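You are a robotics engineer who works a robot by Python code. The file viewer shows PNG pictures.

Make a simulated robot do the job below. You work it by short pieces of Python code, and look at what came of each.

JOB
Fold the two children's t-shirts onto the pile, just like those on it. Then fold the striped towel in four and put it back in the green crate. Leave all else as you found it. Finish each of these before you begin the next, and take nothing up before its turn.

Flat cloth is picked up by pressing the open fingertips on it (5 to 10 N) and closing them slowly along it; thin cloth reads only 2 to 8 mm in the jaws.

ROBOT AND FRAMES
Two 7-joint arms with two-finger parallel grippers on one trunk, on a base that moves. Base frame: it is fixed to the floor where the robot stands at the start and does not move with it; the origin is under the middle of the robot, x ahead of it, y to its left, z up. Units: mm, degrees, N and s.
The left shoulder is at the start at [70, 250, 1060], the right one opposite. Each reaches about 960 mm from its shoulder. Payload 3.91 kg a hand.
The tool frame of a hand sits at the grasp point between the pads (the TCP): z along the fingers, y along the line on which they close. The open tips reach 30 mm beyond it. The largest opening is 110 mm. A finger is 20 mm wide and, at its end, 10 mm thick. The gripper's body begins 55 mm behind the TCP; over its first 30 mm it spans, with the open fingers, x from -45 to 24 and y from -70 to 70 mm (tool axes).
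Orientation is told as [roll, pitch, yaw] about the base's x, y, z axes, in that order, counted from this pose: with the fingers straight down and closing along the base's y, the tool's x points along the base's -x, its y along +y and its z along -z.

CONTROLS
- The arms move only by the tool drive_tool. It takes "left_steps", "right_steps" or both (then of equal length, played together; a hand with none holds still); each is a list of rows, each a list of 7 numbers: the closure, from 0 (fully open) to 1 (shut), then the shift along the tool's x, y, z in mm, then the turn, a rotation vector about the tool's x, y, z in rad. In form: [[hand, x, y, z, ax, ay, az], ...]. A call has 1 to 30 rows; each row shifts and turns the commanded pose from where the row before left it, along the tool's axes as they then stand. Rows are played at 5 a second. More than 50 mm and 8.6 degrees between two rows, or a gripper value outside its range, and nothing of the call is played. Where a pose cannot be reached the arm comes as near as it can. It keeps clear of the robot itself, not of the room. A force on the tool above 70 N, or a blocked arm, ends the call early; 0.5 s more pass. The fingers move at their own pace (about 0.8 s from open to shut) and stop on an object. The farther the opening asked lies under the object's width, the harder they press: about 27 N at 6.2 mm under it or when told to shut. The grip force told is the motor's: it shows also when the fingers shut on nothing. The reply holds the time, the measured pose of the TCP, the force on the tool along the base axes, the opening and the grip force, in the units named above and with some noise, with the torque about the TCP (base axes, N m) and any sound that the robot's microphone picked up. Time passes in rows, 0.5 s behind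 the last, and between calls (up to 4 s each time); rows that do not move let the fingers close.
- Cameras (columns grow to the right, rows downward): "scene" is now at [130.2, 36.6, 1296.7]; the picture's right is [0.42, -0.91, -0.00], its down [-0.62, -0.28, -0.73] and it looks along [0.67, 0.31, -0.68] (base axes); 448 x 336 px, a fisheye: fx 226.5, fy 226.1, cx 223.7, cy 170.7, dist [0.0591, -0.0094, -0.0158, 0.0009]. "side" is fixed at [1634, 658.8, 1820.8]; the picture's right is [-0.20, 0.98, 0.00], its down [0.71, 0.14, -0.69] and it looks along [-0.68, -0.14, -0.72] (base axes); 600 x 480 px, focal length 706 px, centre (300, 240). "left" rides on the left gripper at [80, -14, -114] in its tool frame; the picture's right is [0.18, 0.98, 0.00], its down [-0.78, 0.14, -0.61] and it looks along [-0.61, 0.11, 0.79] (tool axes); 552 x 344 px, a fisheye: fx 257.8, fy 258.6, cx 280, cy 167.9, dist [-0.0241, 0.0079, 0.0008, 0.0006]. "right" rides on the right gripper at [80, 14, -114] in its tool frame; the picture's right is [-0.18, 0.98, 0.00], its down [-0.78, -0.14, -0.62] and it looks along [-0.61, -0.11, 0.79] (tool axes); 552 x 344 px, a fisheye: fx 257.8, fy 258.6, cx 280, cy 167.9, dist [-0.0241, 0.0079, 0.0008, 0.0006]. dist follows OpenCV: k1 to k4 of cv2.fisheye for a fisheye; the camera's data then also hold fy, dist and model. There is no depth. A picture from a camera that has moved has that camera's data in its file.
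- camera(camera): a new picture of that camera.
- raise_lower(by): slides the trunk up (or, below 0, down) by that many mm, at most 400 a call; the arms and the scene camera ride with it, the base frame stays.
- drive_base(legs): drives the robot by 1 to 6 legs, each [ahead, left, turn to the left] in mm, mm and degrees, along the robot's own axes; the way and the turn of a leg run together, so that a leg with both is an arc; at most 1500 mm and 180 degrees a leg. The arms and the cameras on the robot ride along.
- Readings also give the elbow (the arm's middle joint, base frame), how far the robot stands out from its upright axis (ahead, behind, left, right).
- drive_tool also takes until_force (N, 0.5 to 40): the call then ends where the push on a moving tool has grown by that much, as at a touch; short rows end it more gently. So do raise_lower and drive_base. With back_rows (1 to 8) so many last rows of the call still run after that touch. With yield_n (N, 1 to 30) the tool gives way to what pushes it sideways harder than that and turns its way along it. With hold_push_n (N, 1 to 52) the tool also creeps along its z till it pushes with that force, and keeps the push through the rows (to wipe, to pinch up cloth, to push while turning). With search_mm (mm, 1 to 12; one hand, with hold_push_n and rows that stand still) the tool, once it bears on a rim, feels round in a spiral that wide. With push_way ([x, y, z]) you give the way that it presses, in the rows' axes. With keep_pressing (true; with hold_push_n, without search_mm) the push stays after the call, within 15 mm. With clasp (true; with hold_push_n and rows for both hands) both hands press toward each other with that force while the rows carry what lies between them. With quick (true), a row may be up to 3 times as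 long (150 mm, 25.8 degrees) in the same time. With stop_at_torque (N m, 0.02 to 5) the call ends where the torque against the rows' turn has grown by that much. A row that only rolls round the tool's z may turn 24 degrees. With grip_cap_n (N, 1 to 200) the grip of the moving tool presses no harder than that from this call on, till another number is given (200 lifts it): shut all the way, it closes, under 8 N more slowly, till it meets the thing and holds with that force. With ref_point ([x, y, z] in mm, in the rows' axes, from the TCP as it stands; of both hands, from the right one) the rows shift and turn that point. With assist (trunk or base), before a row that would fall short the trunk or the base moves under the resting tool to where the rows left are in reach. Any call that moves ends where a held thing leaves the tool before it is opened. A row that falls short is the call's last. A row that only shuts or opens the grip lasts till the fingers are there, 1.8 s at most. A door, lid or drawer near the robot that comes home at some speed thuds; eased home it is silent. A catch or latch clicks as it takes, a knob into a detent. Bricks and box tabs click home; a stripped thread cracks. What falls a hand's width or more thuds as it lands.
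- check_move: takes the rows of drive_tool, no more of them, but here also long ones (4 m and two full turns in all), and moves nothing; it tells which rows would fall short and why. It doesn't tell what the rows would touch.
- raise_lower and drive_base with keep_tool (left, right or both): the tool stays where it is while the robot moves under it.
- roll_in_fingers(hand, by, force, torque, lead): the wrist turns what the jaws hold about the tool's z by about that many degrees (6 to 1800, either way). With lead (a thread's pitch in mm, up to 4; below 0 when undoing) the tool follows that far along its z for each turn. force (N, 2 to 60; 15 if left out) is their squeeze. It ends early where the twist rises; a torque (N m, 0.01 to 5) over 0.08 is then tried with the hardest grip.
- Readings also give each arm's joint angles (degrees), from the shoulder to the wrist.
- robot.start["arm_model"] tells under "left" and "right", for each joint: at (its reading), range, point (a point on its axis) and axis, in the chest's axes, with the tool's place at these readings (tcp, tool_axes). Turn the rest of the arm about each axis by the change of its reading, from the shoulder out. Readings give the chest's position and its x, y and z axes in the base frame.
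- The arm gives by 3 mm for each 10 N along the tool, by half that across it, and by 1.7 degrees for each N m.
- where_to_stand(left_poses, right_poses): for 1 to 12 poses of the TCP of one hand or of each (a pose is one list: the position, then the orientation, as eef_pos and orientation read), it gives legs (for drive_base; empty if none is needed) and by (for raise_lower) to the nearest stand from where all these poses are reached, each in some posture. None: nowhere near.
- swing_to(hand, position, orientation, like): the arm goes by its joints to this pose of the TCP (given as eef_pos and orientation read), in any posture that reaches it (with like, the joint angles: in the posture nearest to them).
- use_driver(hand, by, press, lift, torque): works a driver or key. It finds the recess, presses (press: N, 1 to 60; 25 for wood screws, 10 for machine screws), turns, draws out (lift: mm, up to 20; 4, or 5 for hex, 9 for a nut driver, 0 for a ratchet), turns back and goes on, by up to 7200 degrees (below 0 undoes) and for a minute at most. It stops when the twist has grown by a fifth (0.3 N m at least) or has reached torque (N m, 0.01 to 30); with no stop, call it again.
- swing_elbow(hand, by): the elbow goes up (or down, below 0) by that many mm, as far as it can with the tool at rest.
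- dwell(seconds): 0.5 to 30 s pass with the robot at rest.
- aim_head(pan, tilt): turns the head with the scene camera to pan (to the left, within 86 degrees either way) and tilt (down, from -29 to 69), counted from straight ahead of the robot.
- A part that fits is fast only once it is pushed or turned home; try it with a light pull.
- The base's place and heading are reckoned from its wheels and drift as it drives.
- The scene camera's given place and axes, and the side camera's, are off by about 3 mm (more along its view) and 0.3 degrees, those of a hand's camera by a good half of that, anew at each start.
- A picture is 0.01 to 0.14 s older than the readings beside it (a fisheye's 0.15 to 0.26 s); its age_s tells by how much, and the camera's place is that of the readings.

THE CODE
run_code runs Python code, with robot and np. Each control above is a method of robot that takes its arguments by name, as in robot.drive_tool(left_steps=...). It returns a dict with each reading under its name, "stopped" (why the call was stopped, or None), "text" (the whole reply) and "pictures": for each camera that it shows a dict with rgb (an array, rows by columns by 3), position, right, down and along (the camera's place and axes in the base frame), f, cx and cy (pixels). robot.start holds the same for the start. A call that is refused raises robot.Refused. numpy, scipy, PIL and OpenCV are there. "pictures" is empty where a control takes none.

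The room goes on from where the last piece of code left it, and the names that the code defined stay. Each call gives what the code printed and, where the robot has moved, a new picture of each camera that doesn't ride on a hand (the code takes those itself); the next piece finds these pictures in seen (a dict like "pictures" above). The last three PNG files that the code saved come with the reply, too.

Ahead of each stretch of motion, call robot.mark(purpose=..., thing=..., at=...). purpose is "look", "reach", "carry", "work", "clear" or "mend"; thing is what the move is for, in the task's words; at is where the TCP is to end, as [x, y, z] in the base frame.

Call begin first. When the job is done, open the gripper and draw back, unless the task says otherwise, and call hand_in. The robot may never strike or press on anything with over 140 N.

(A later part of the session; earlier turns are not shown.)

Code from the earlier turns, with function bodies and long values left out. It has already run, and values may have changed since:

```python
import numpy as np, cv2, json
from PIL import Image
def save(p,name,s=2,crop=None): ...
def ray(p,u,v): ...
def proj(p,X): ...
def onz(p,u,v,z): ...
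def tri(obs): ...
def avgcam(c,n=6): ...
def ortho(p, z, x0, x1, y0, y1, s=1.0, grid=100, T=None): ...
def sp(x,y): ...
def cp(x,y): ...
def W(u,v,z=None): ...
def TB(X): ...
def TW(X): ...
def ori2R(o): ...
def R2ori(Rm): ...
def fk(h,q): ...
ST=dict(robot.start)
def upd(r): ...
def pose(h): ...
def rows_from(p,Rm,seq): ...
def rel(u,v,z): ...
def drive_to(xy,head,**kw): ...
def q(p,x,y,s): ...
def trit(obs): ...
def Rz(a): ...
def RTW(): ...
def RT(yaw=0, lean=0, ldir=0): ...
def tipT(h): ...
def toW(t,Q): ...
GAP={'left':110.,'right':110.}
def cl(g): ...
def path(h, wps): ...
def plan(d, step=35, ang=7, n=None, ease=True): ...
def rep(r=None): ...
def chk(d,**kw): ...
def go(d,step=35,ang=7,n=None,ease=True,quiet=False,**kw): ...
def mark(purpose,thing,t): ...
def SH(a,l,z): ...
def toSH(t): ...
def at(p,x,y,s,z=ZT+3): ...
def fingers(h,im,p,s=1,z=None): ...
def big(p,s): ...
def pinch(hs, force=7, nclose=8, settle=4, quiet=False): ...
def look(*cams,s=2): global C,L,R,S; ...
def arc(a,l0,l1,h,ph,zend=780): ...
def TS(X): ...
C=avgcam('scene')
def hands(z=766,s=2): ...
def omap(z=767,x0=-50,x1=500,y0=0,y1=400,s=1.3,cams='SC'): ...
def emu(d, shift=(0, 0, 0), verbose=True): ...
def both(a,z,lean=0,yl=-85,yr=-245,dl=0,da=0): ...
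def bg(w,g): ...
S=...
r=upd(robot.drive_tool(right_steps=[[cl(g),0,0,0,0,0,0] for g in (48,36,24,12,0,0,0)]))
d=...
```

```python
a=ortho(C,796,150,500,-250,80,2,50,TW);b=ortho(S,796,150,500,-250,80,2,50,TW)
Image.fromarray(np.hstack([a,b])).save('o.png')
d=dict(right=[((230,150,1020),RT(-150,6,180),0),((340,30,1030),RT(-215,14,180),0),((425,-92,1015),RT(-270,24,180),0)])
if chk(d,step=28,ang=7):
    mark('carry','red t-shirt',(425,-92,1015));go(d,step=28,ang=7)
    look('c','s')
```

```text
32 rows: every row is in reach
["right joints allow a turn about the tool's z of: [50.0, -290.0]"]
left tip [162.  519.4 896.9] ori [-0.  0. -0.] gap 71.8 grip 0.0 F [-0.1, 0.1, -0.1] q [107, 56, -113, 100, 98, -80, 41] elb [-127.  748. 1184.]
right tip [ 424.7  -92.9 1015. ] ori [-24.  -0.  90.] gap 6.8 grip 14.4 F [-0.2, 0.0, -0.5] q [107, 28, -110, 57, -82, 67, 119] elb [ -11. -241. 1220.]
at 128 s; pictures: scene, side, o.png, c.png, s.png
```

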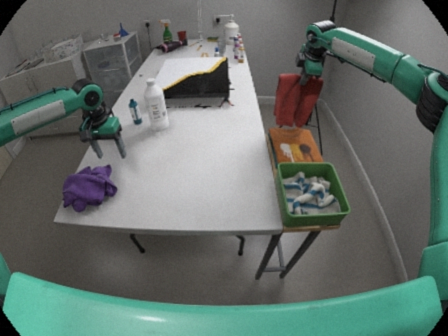

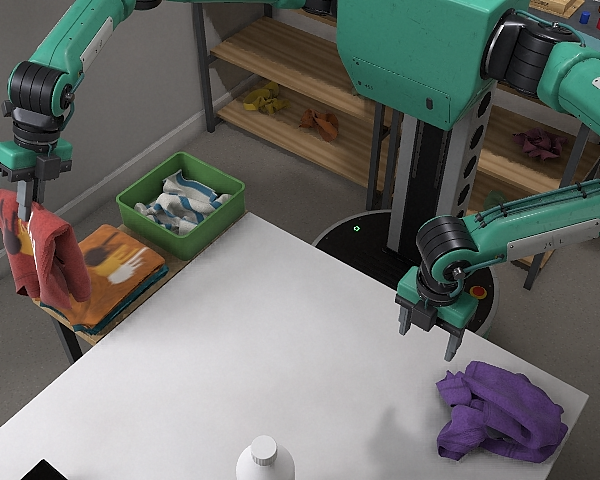

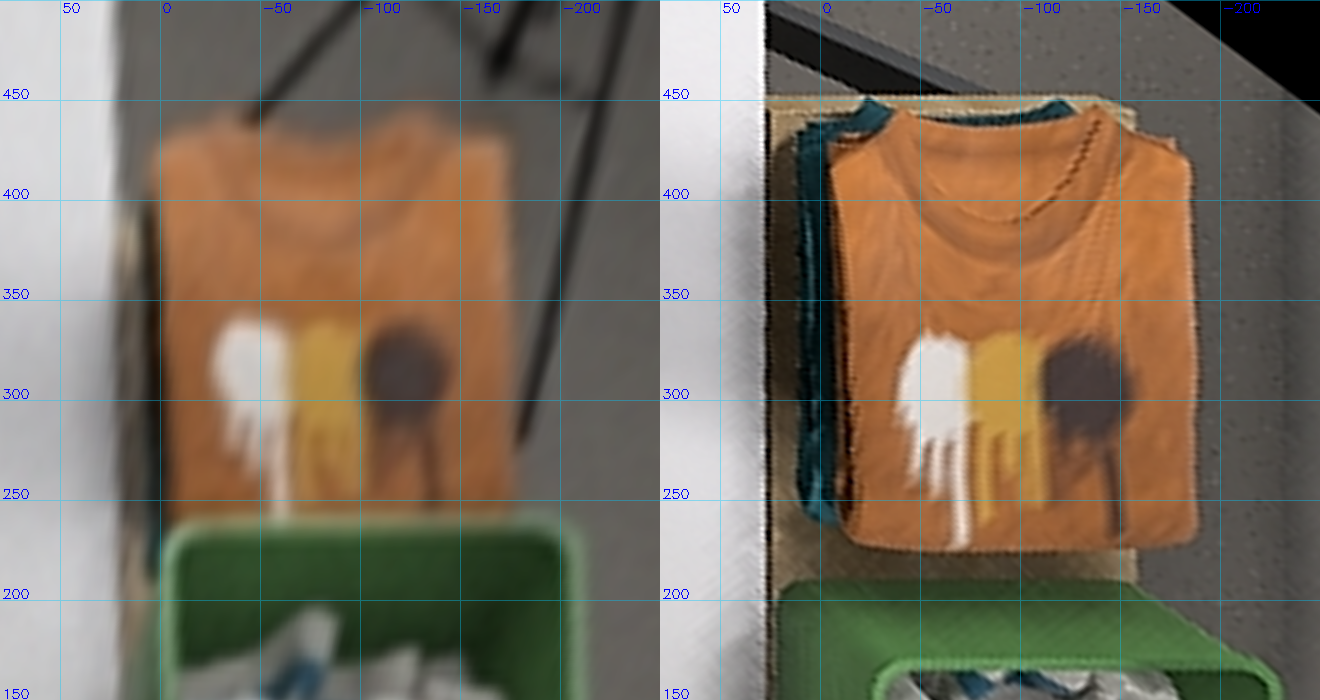

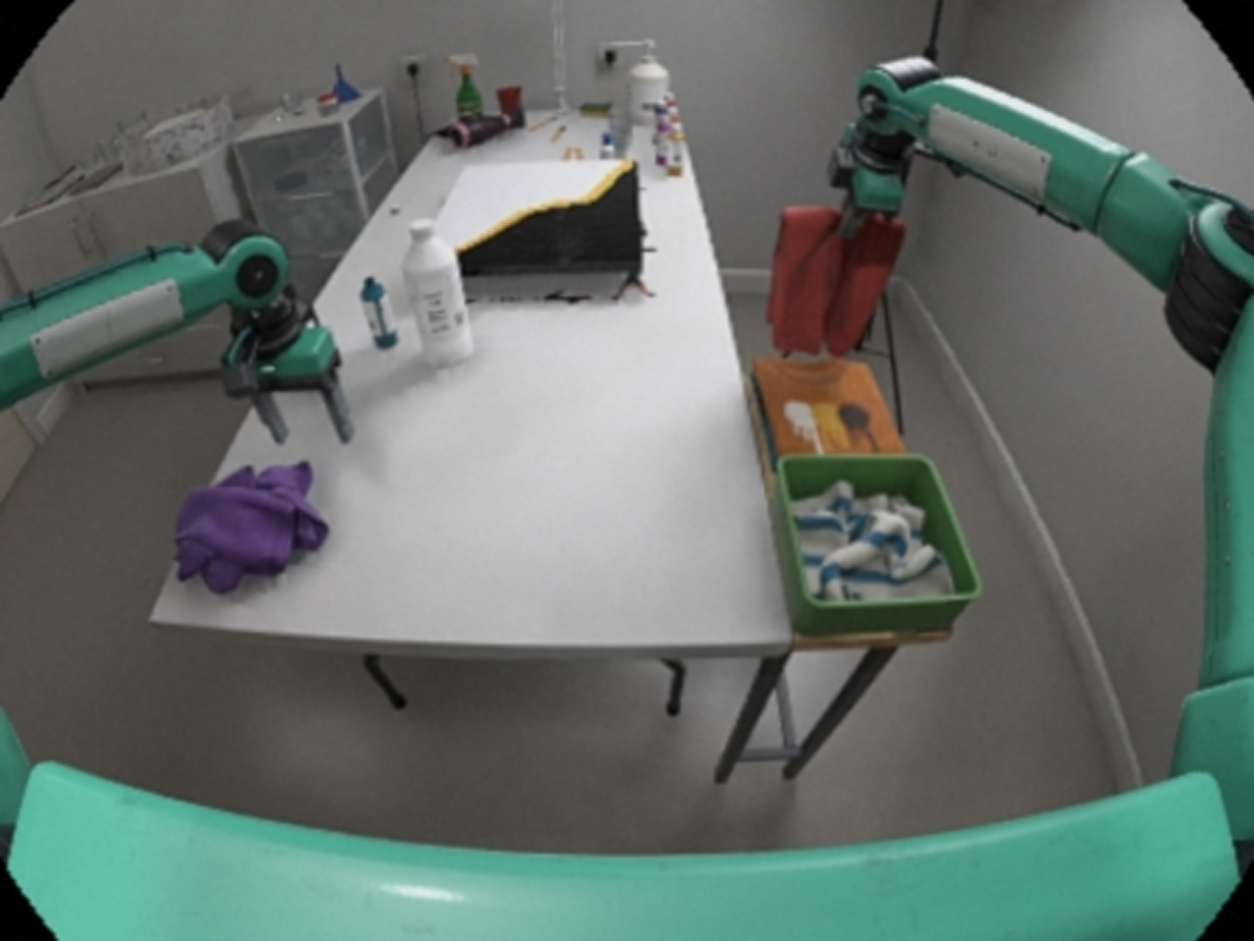

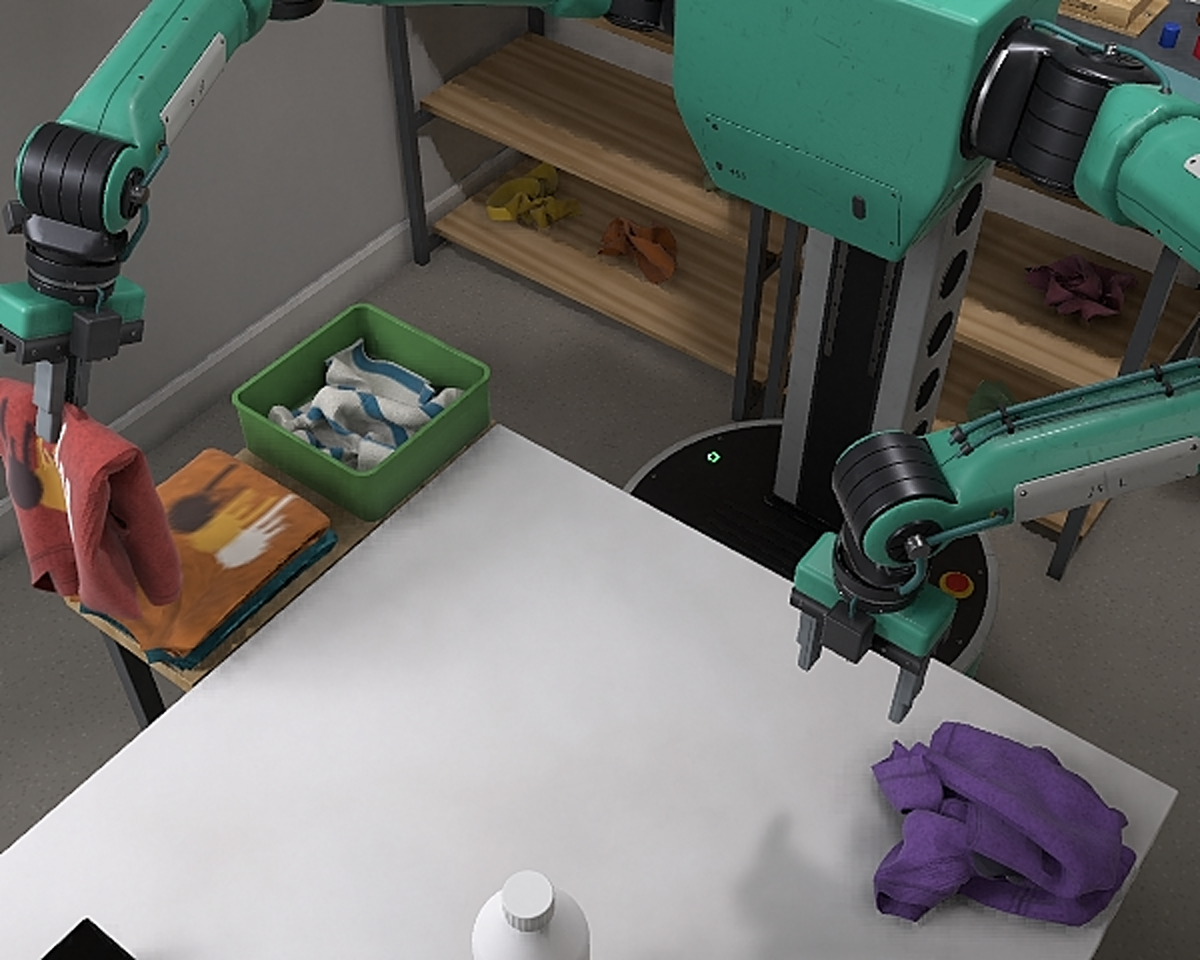

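```python
save(S,'s.png',7,(0,170,120,340));save(C,'c.png',10,(262,60,335,145))
R=avgcam('right');save(R,'r.png',2)
```

```text
at 132 s; pictures: s.png, c.png, r.png
```

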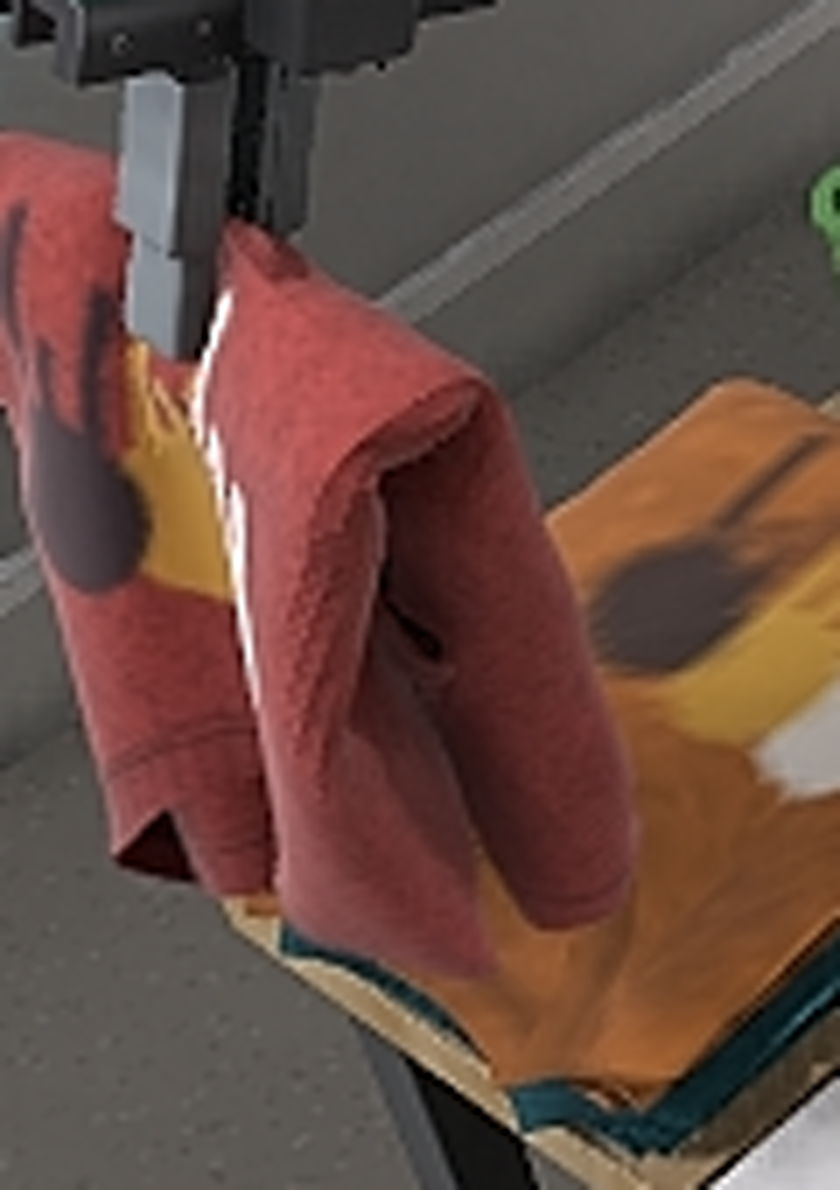

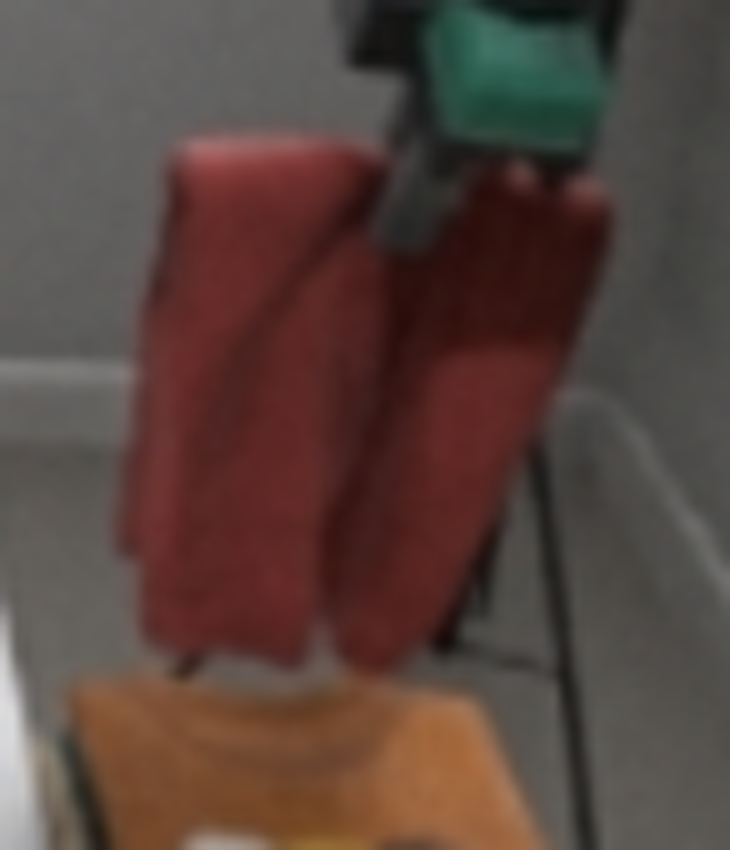

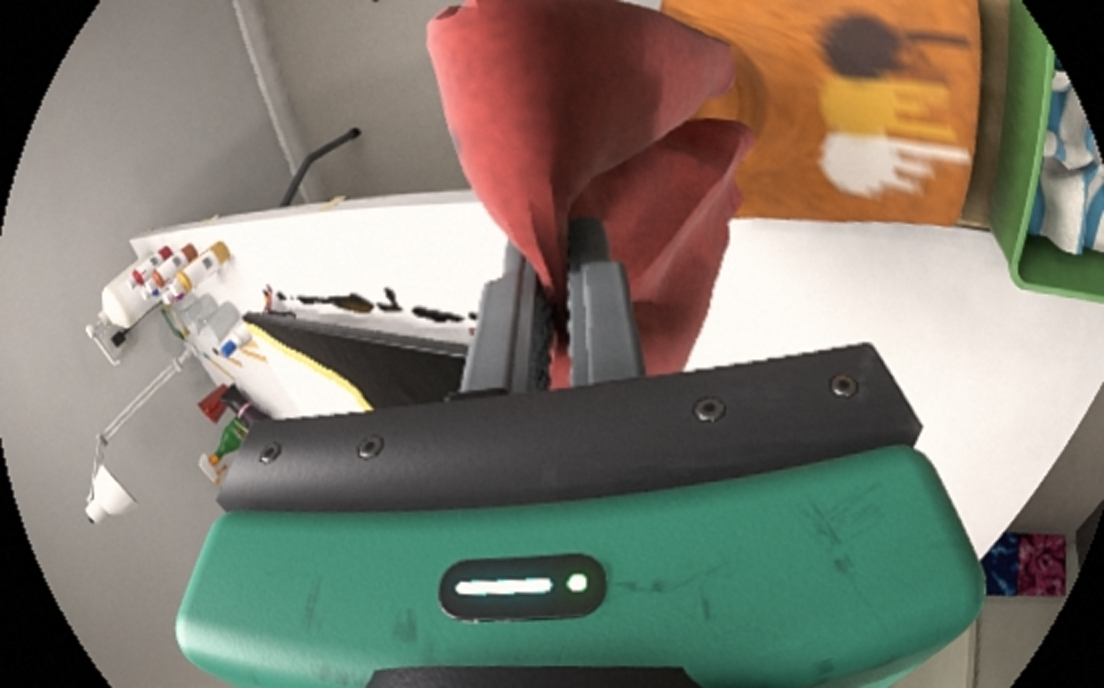

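```python
d=dict(right=[((462,-92,1000),RT(-270,32,180),0),((458,-92,975),RT(-270,33,180),0),((405,-92,957),RT(-270,35,180),0),((350,-92,918),RT(-270,38,180),0),((308,-92,875),RT(-270,40,180),0)])
if chk(d,step=18,ang=5):
    mark('carry','red t-shirt',(260,-92,815));go(d,step=18,ang=5)
    look('r');C=avgcam('scene');S=avgcam('side');save(S,'s.png',6,(0,190,180,350));save(C,'c.png',10,(255,100,345,190))
```

```text
17 rows: every row is in reach
["right joints allow a turn about the tool's z of: [20.0, -350.0]"]
left tip [161.9 519.2 896.8] ori [-0.  0. -0.] gap 71.8 grip 0.2 F [0.0, 0.1, 0.0] q [107, 55, -113, 100, 98, -80, 41] elb [-127.  748. 1183.]
right tip [308.1 -92.7 874.4] ori [-40.   0.  90.] gap 6.8 grip 14.4 F [-0.1, -0.2, 0.0] q [99, 47, -114, 100, -126, 52, 160] elb [ -76. -353. 1157.]
at 137 s; pictures: scene, side, r.png, s.png, c.png
```

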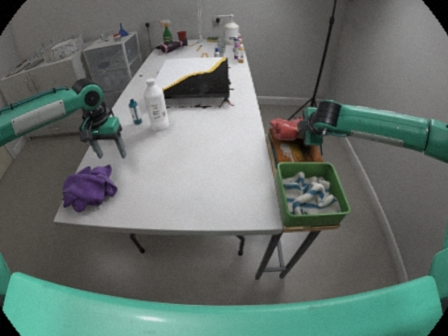

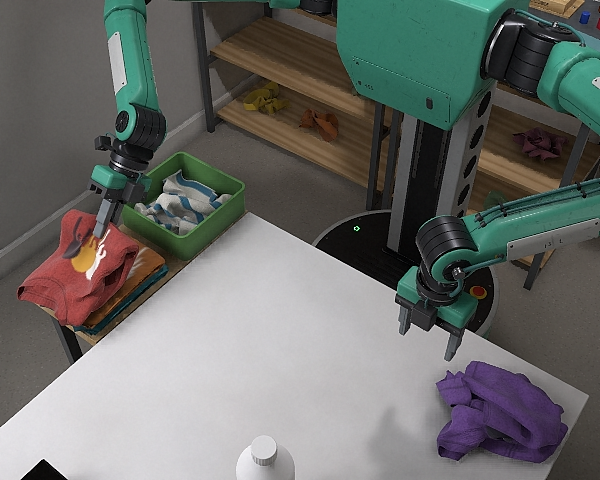

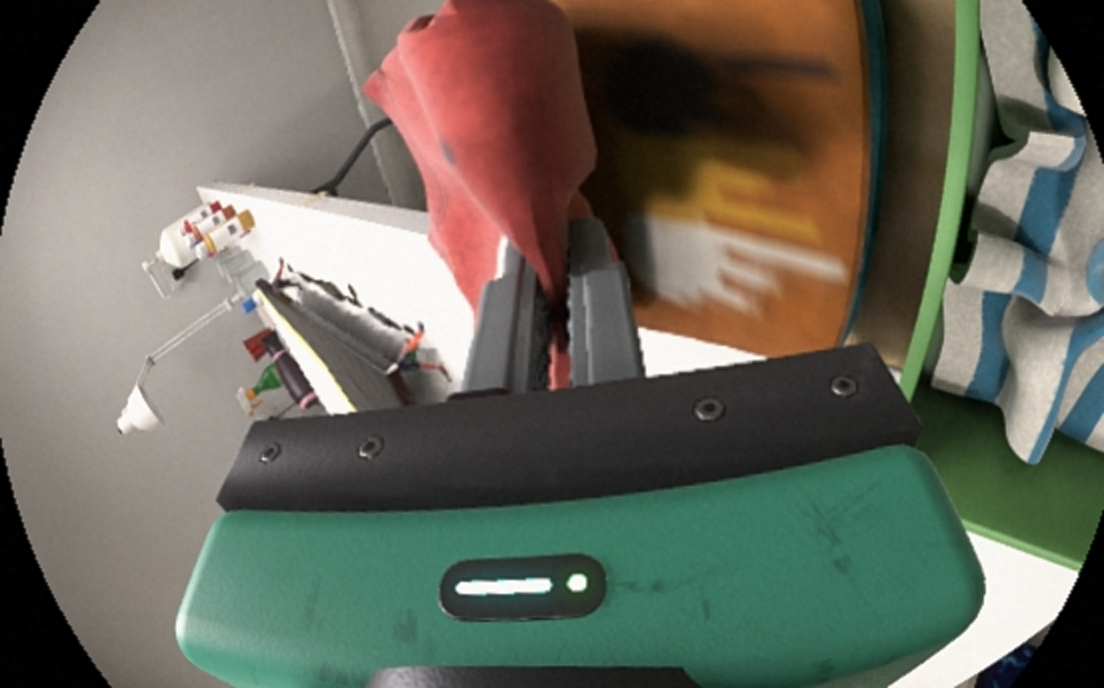

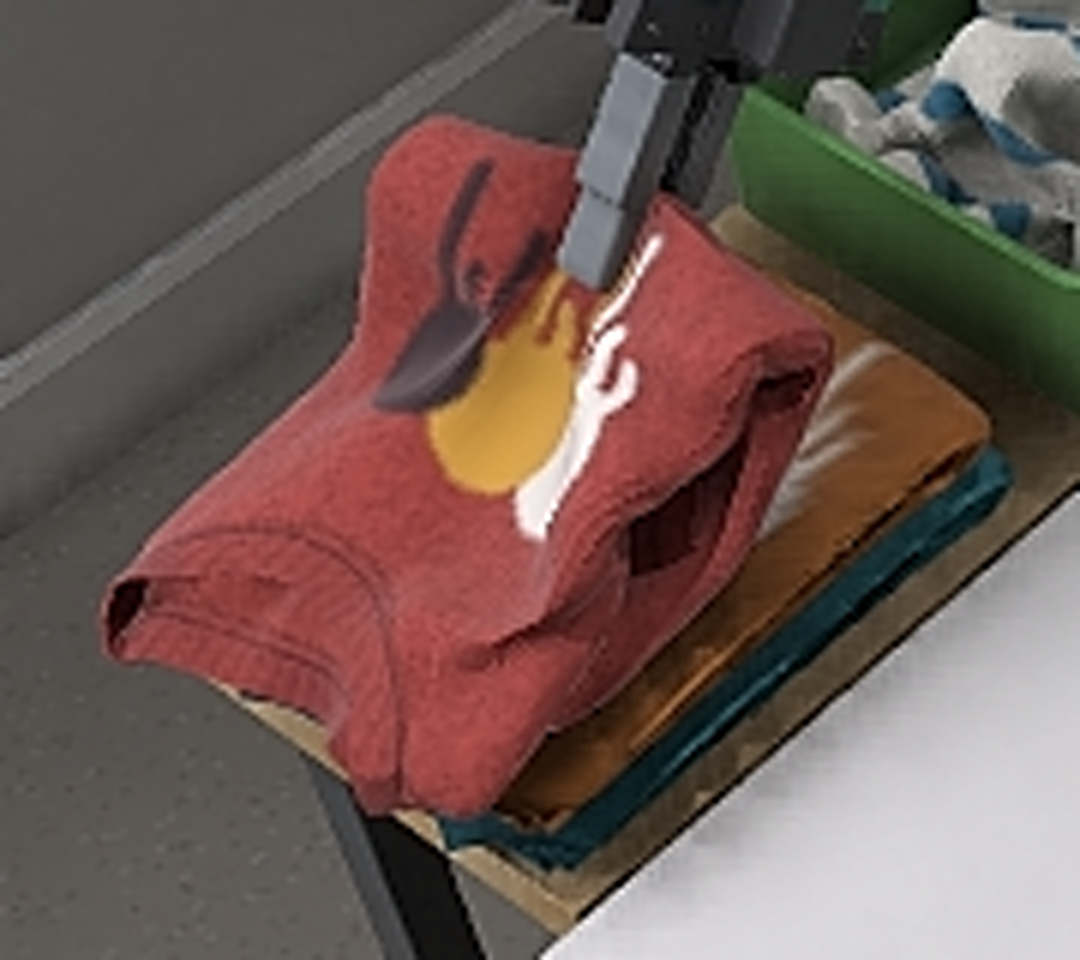

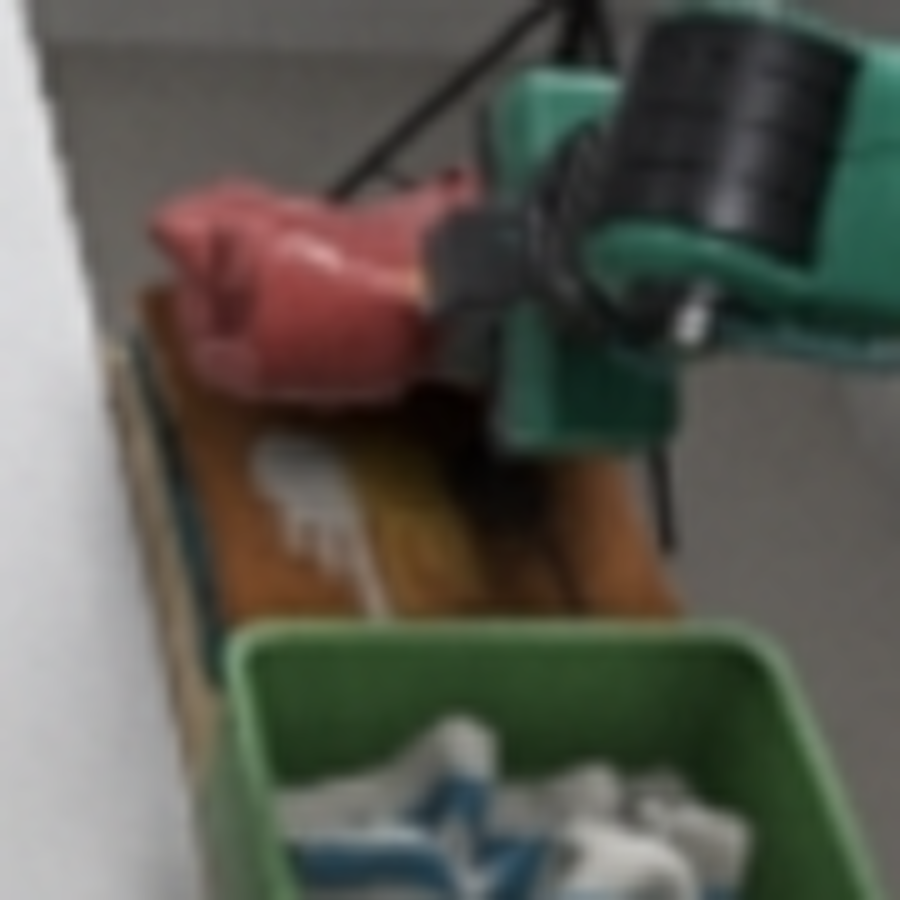

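```python
d=dict(right=[((275,-90,848),RT(-268,40,180),0),((256,-89,817),RT(-268,40,180),0)])
if chk(d,step=14,ang=5):
    mark('carry','red t-shirt',(256,-89,817));go(d,step=14,ang=5)
    look('r');C=avgcam('scene');S=avgcam('side');save(S,'s.png',6,(0,190,180,350))
    a=ortho(C,812,150,500,-250,80,2,50,TW);b=ortho(S,812,150,500,-250,80,2,50,TW)
    Image.fromarray(np.hstack([a,b])).save('o.png')
```

```text
7 rows: every row is in reach
["right joints allow a turn about the tool's z of: [60.0, -360.0]"]
left tip [161.7 519.3 896.8] ori [-0.  0. -0.] gap 71.8 grip 0.1 F [-0.1, 0.1, -0.1] q [107, 55, -113, 100, 98, -79, 41] elb [-126.  747. 1185.]
right tip [256.2 -88.6 818.7] ori [-40.   1.  92.] gap 7.2 grip 15.8 F [1.2, -1.0, 2.5] q [86, 52, -106, 108, -139, 56, 164] elb [ -99. -375. 1099.]
at 141 s; pictures: scene, side, r.png, s.png, o.png
```

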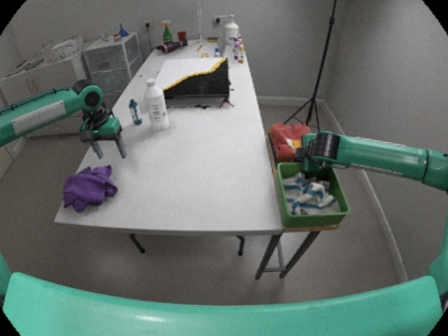

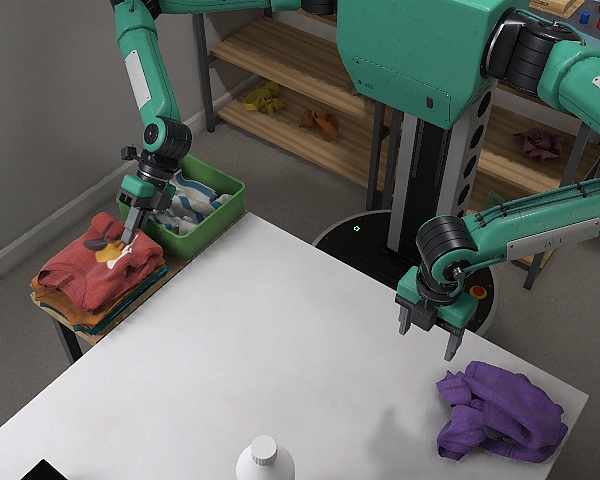

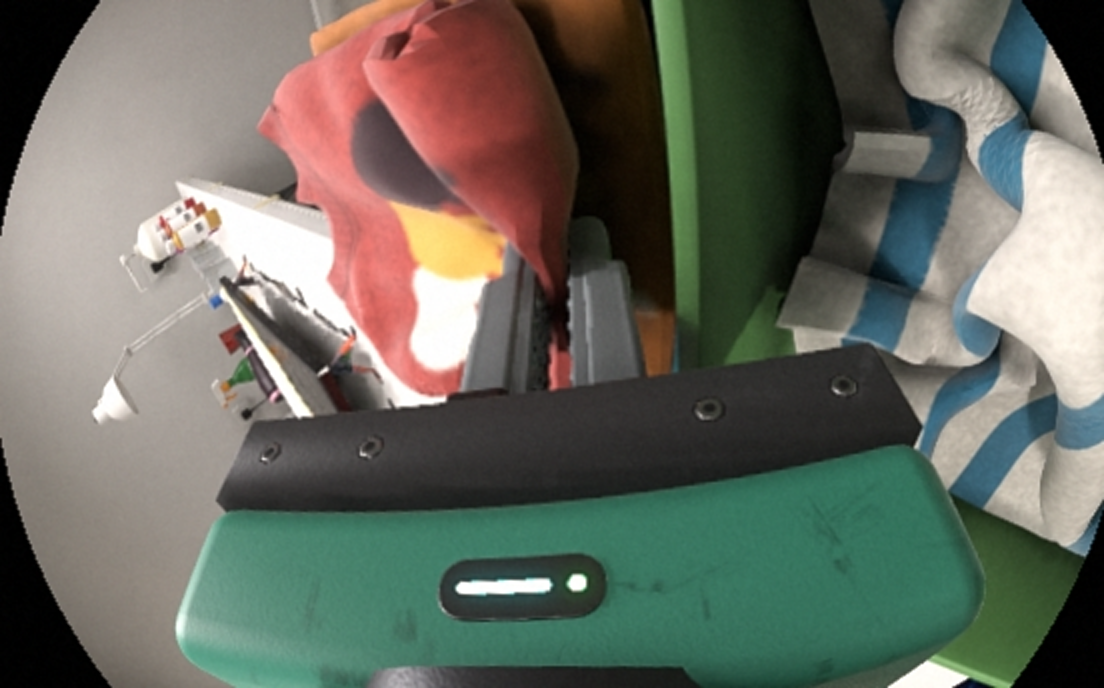

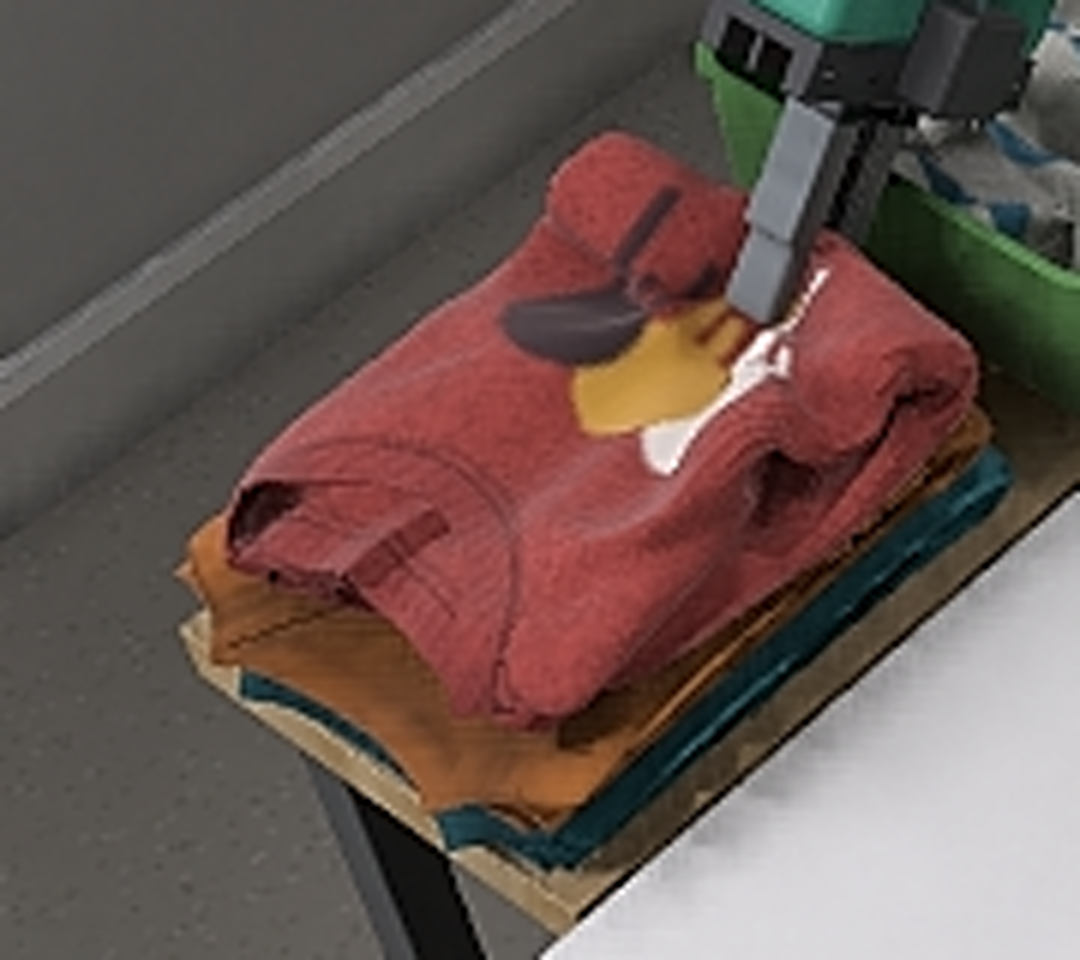

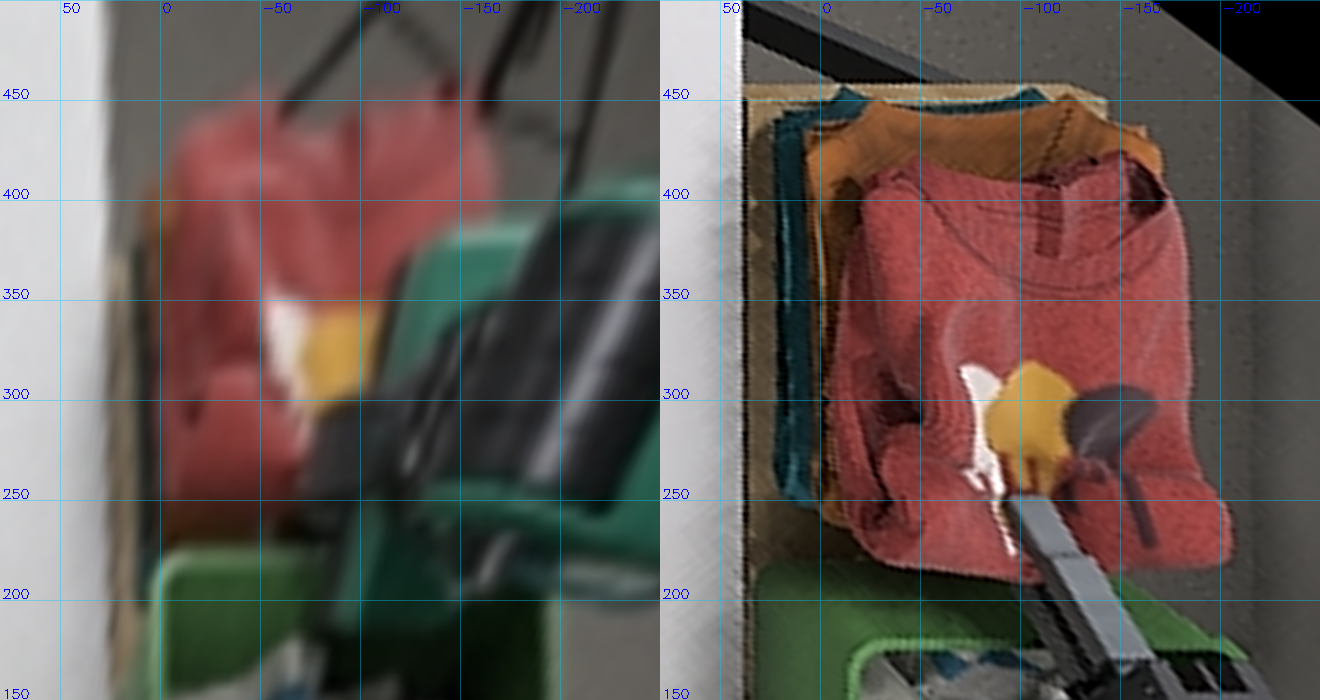

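```python
d=dict(right=[((266,-89,828),RT(-268,39,180),34),((248,-89,838),RT(-268,33,180),34),((232,-89,868),RT(-268,26,180),34),((235,-80,930),RT(-262,12,180),50)])
if chk(d,step=14,ang=5):
    mark('clear','red t-shirt',(235,-80,930));go(d,step=14,ang=5)
def pileview(z=812):
    global C,S
    look('r');C=avgcam('scene');S=avgcam('side');save(S,'s.png',6,(0,190,180,350))
    a=ortho(C,z,150,500,-250,80,1.7,50,TW);b=ortho(S,z,150,500,-250,80,1.7,50,TW);c=ortho(R,z,150,500,-250,80,1.7,50,TW)
    Image.fromarray(np.hstack([a,b,c])).save('o.png')
pileview()
```

```text
12 rows: every row is in reach
["right joints allow a turn about the tool's z of: [40.0, -300.0]"]
left tip [161.9 519.3 896.8] ori [-0.  0. -0.] gap 71.8 grip 0.1 F [-0.1, 0.2, -0.1] q [107, 55, -113, 100, 98, -79, 41] elb [-126.  747. 1185.]
right tip [235.5 -79.2 929. ] ori [-12.   2.  98.] gap 50.2 grip 0.1 F [-0.1, -0.1, 0.0] q [100, 46, -100, 96, -93, 79, 132] elb [ -71. -345. 1168.]
at 146 s; pictures: scene, side, r.png, s.png, o.png
```

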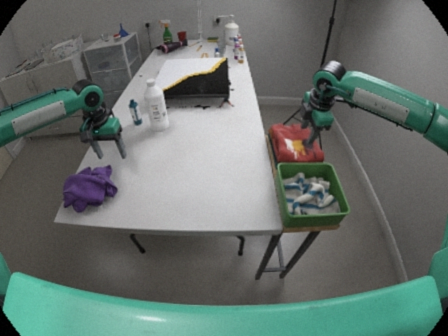

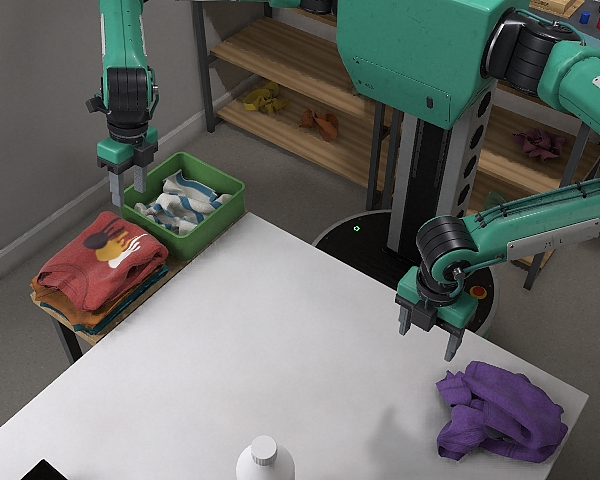

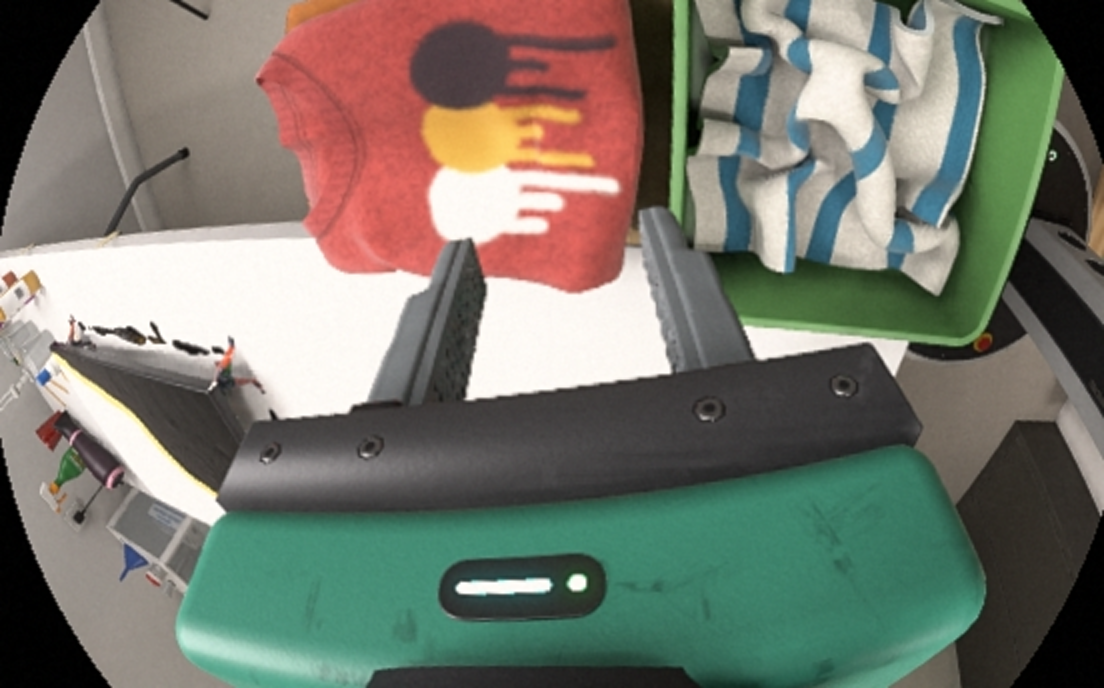

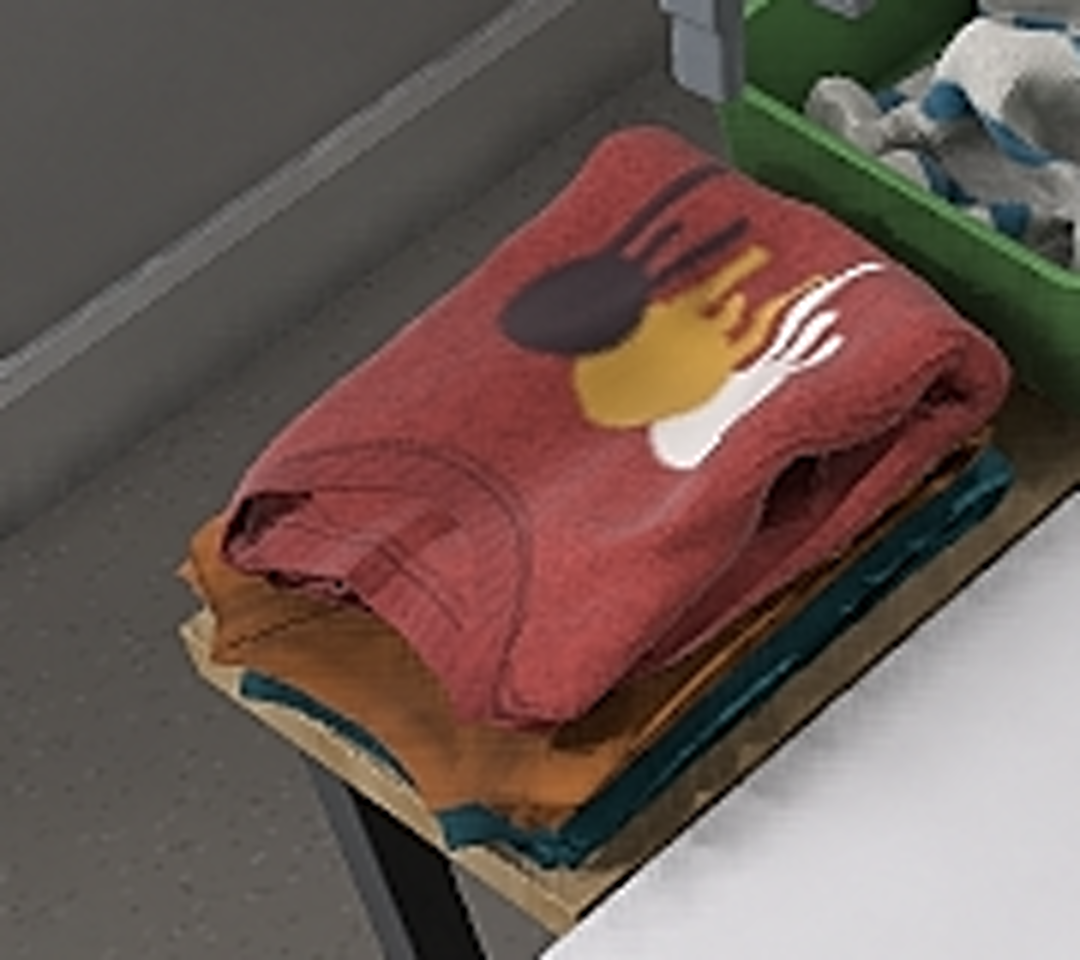

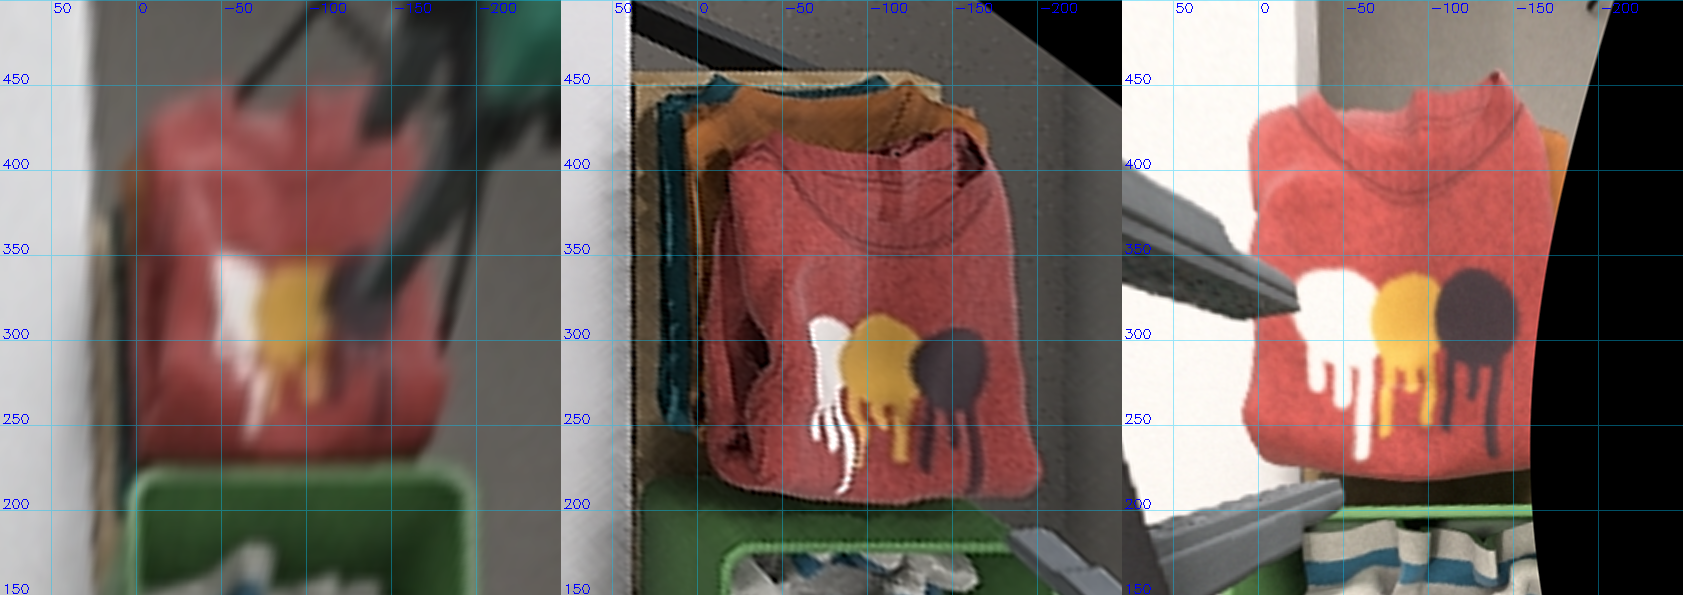

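```python
d=dict(right=[((330,-88,900),RT(-215,12,180),70),((388,-90,850),RT(-180,12,180),84)])
if chk(d,step=25,ang=8):
    mark('work','red t-shirt',(392,-90,810));go(d,step=25,ang=8,quiet=True)
    r=go(dict(right=[((392,-90,818),RT(-180,12,180),88),((393,-90,803),RT(-180,12,180),106)]),step=8,ease=False,until_force=9)
    GAP['right']=ST['right_finger_gap']
    pileview(820)
```

```text
15 rows: every row is in reach
STOPPED stopped in row 6 (right hand): the force on the tool changed by as much as was asked; the commanded pose now lies on the row's line, as far along as the tool got
["right joints allow a turn about the tool's z of: [140.0, -190.0]", "stopped in row 6 (right hand): the force on the tool changed by as much as was asked; the commanded pose now lies on the row's line, as far along as the tool got"]
left tip [161.6 519.4 896.9] ori [-0.  0. -0.] gap 71.8 grip 0.1 F [-0.1, 0.1, -0.1] q [107, 55, -113, 100, 98, -79, 41] elb [-127.  748. 1184.]
right tip [392.4 -90.8 817.8] ori [  -0.   12. -180.] gap 105.3 grip 0.0 F [-1.0, -1.3, 3.7] q [87, 27, -100, 53, -91, 69, 28] elb [   6. -234. 1099.]
at 152 s; pictures: scene, side, r.png, s.png, o.png
```

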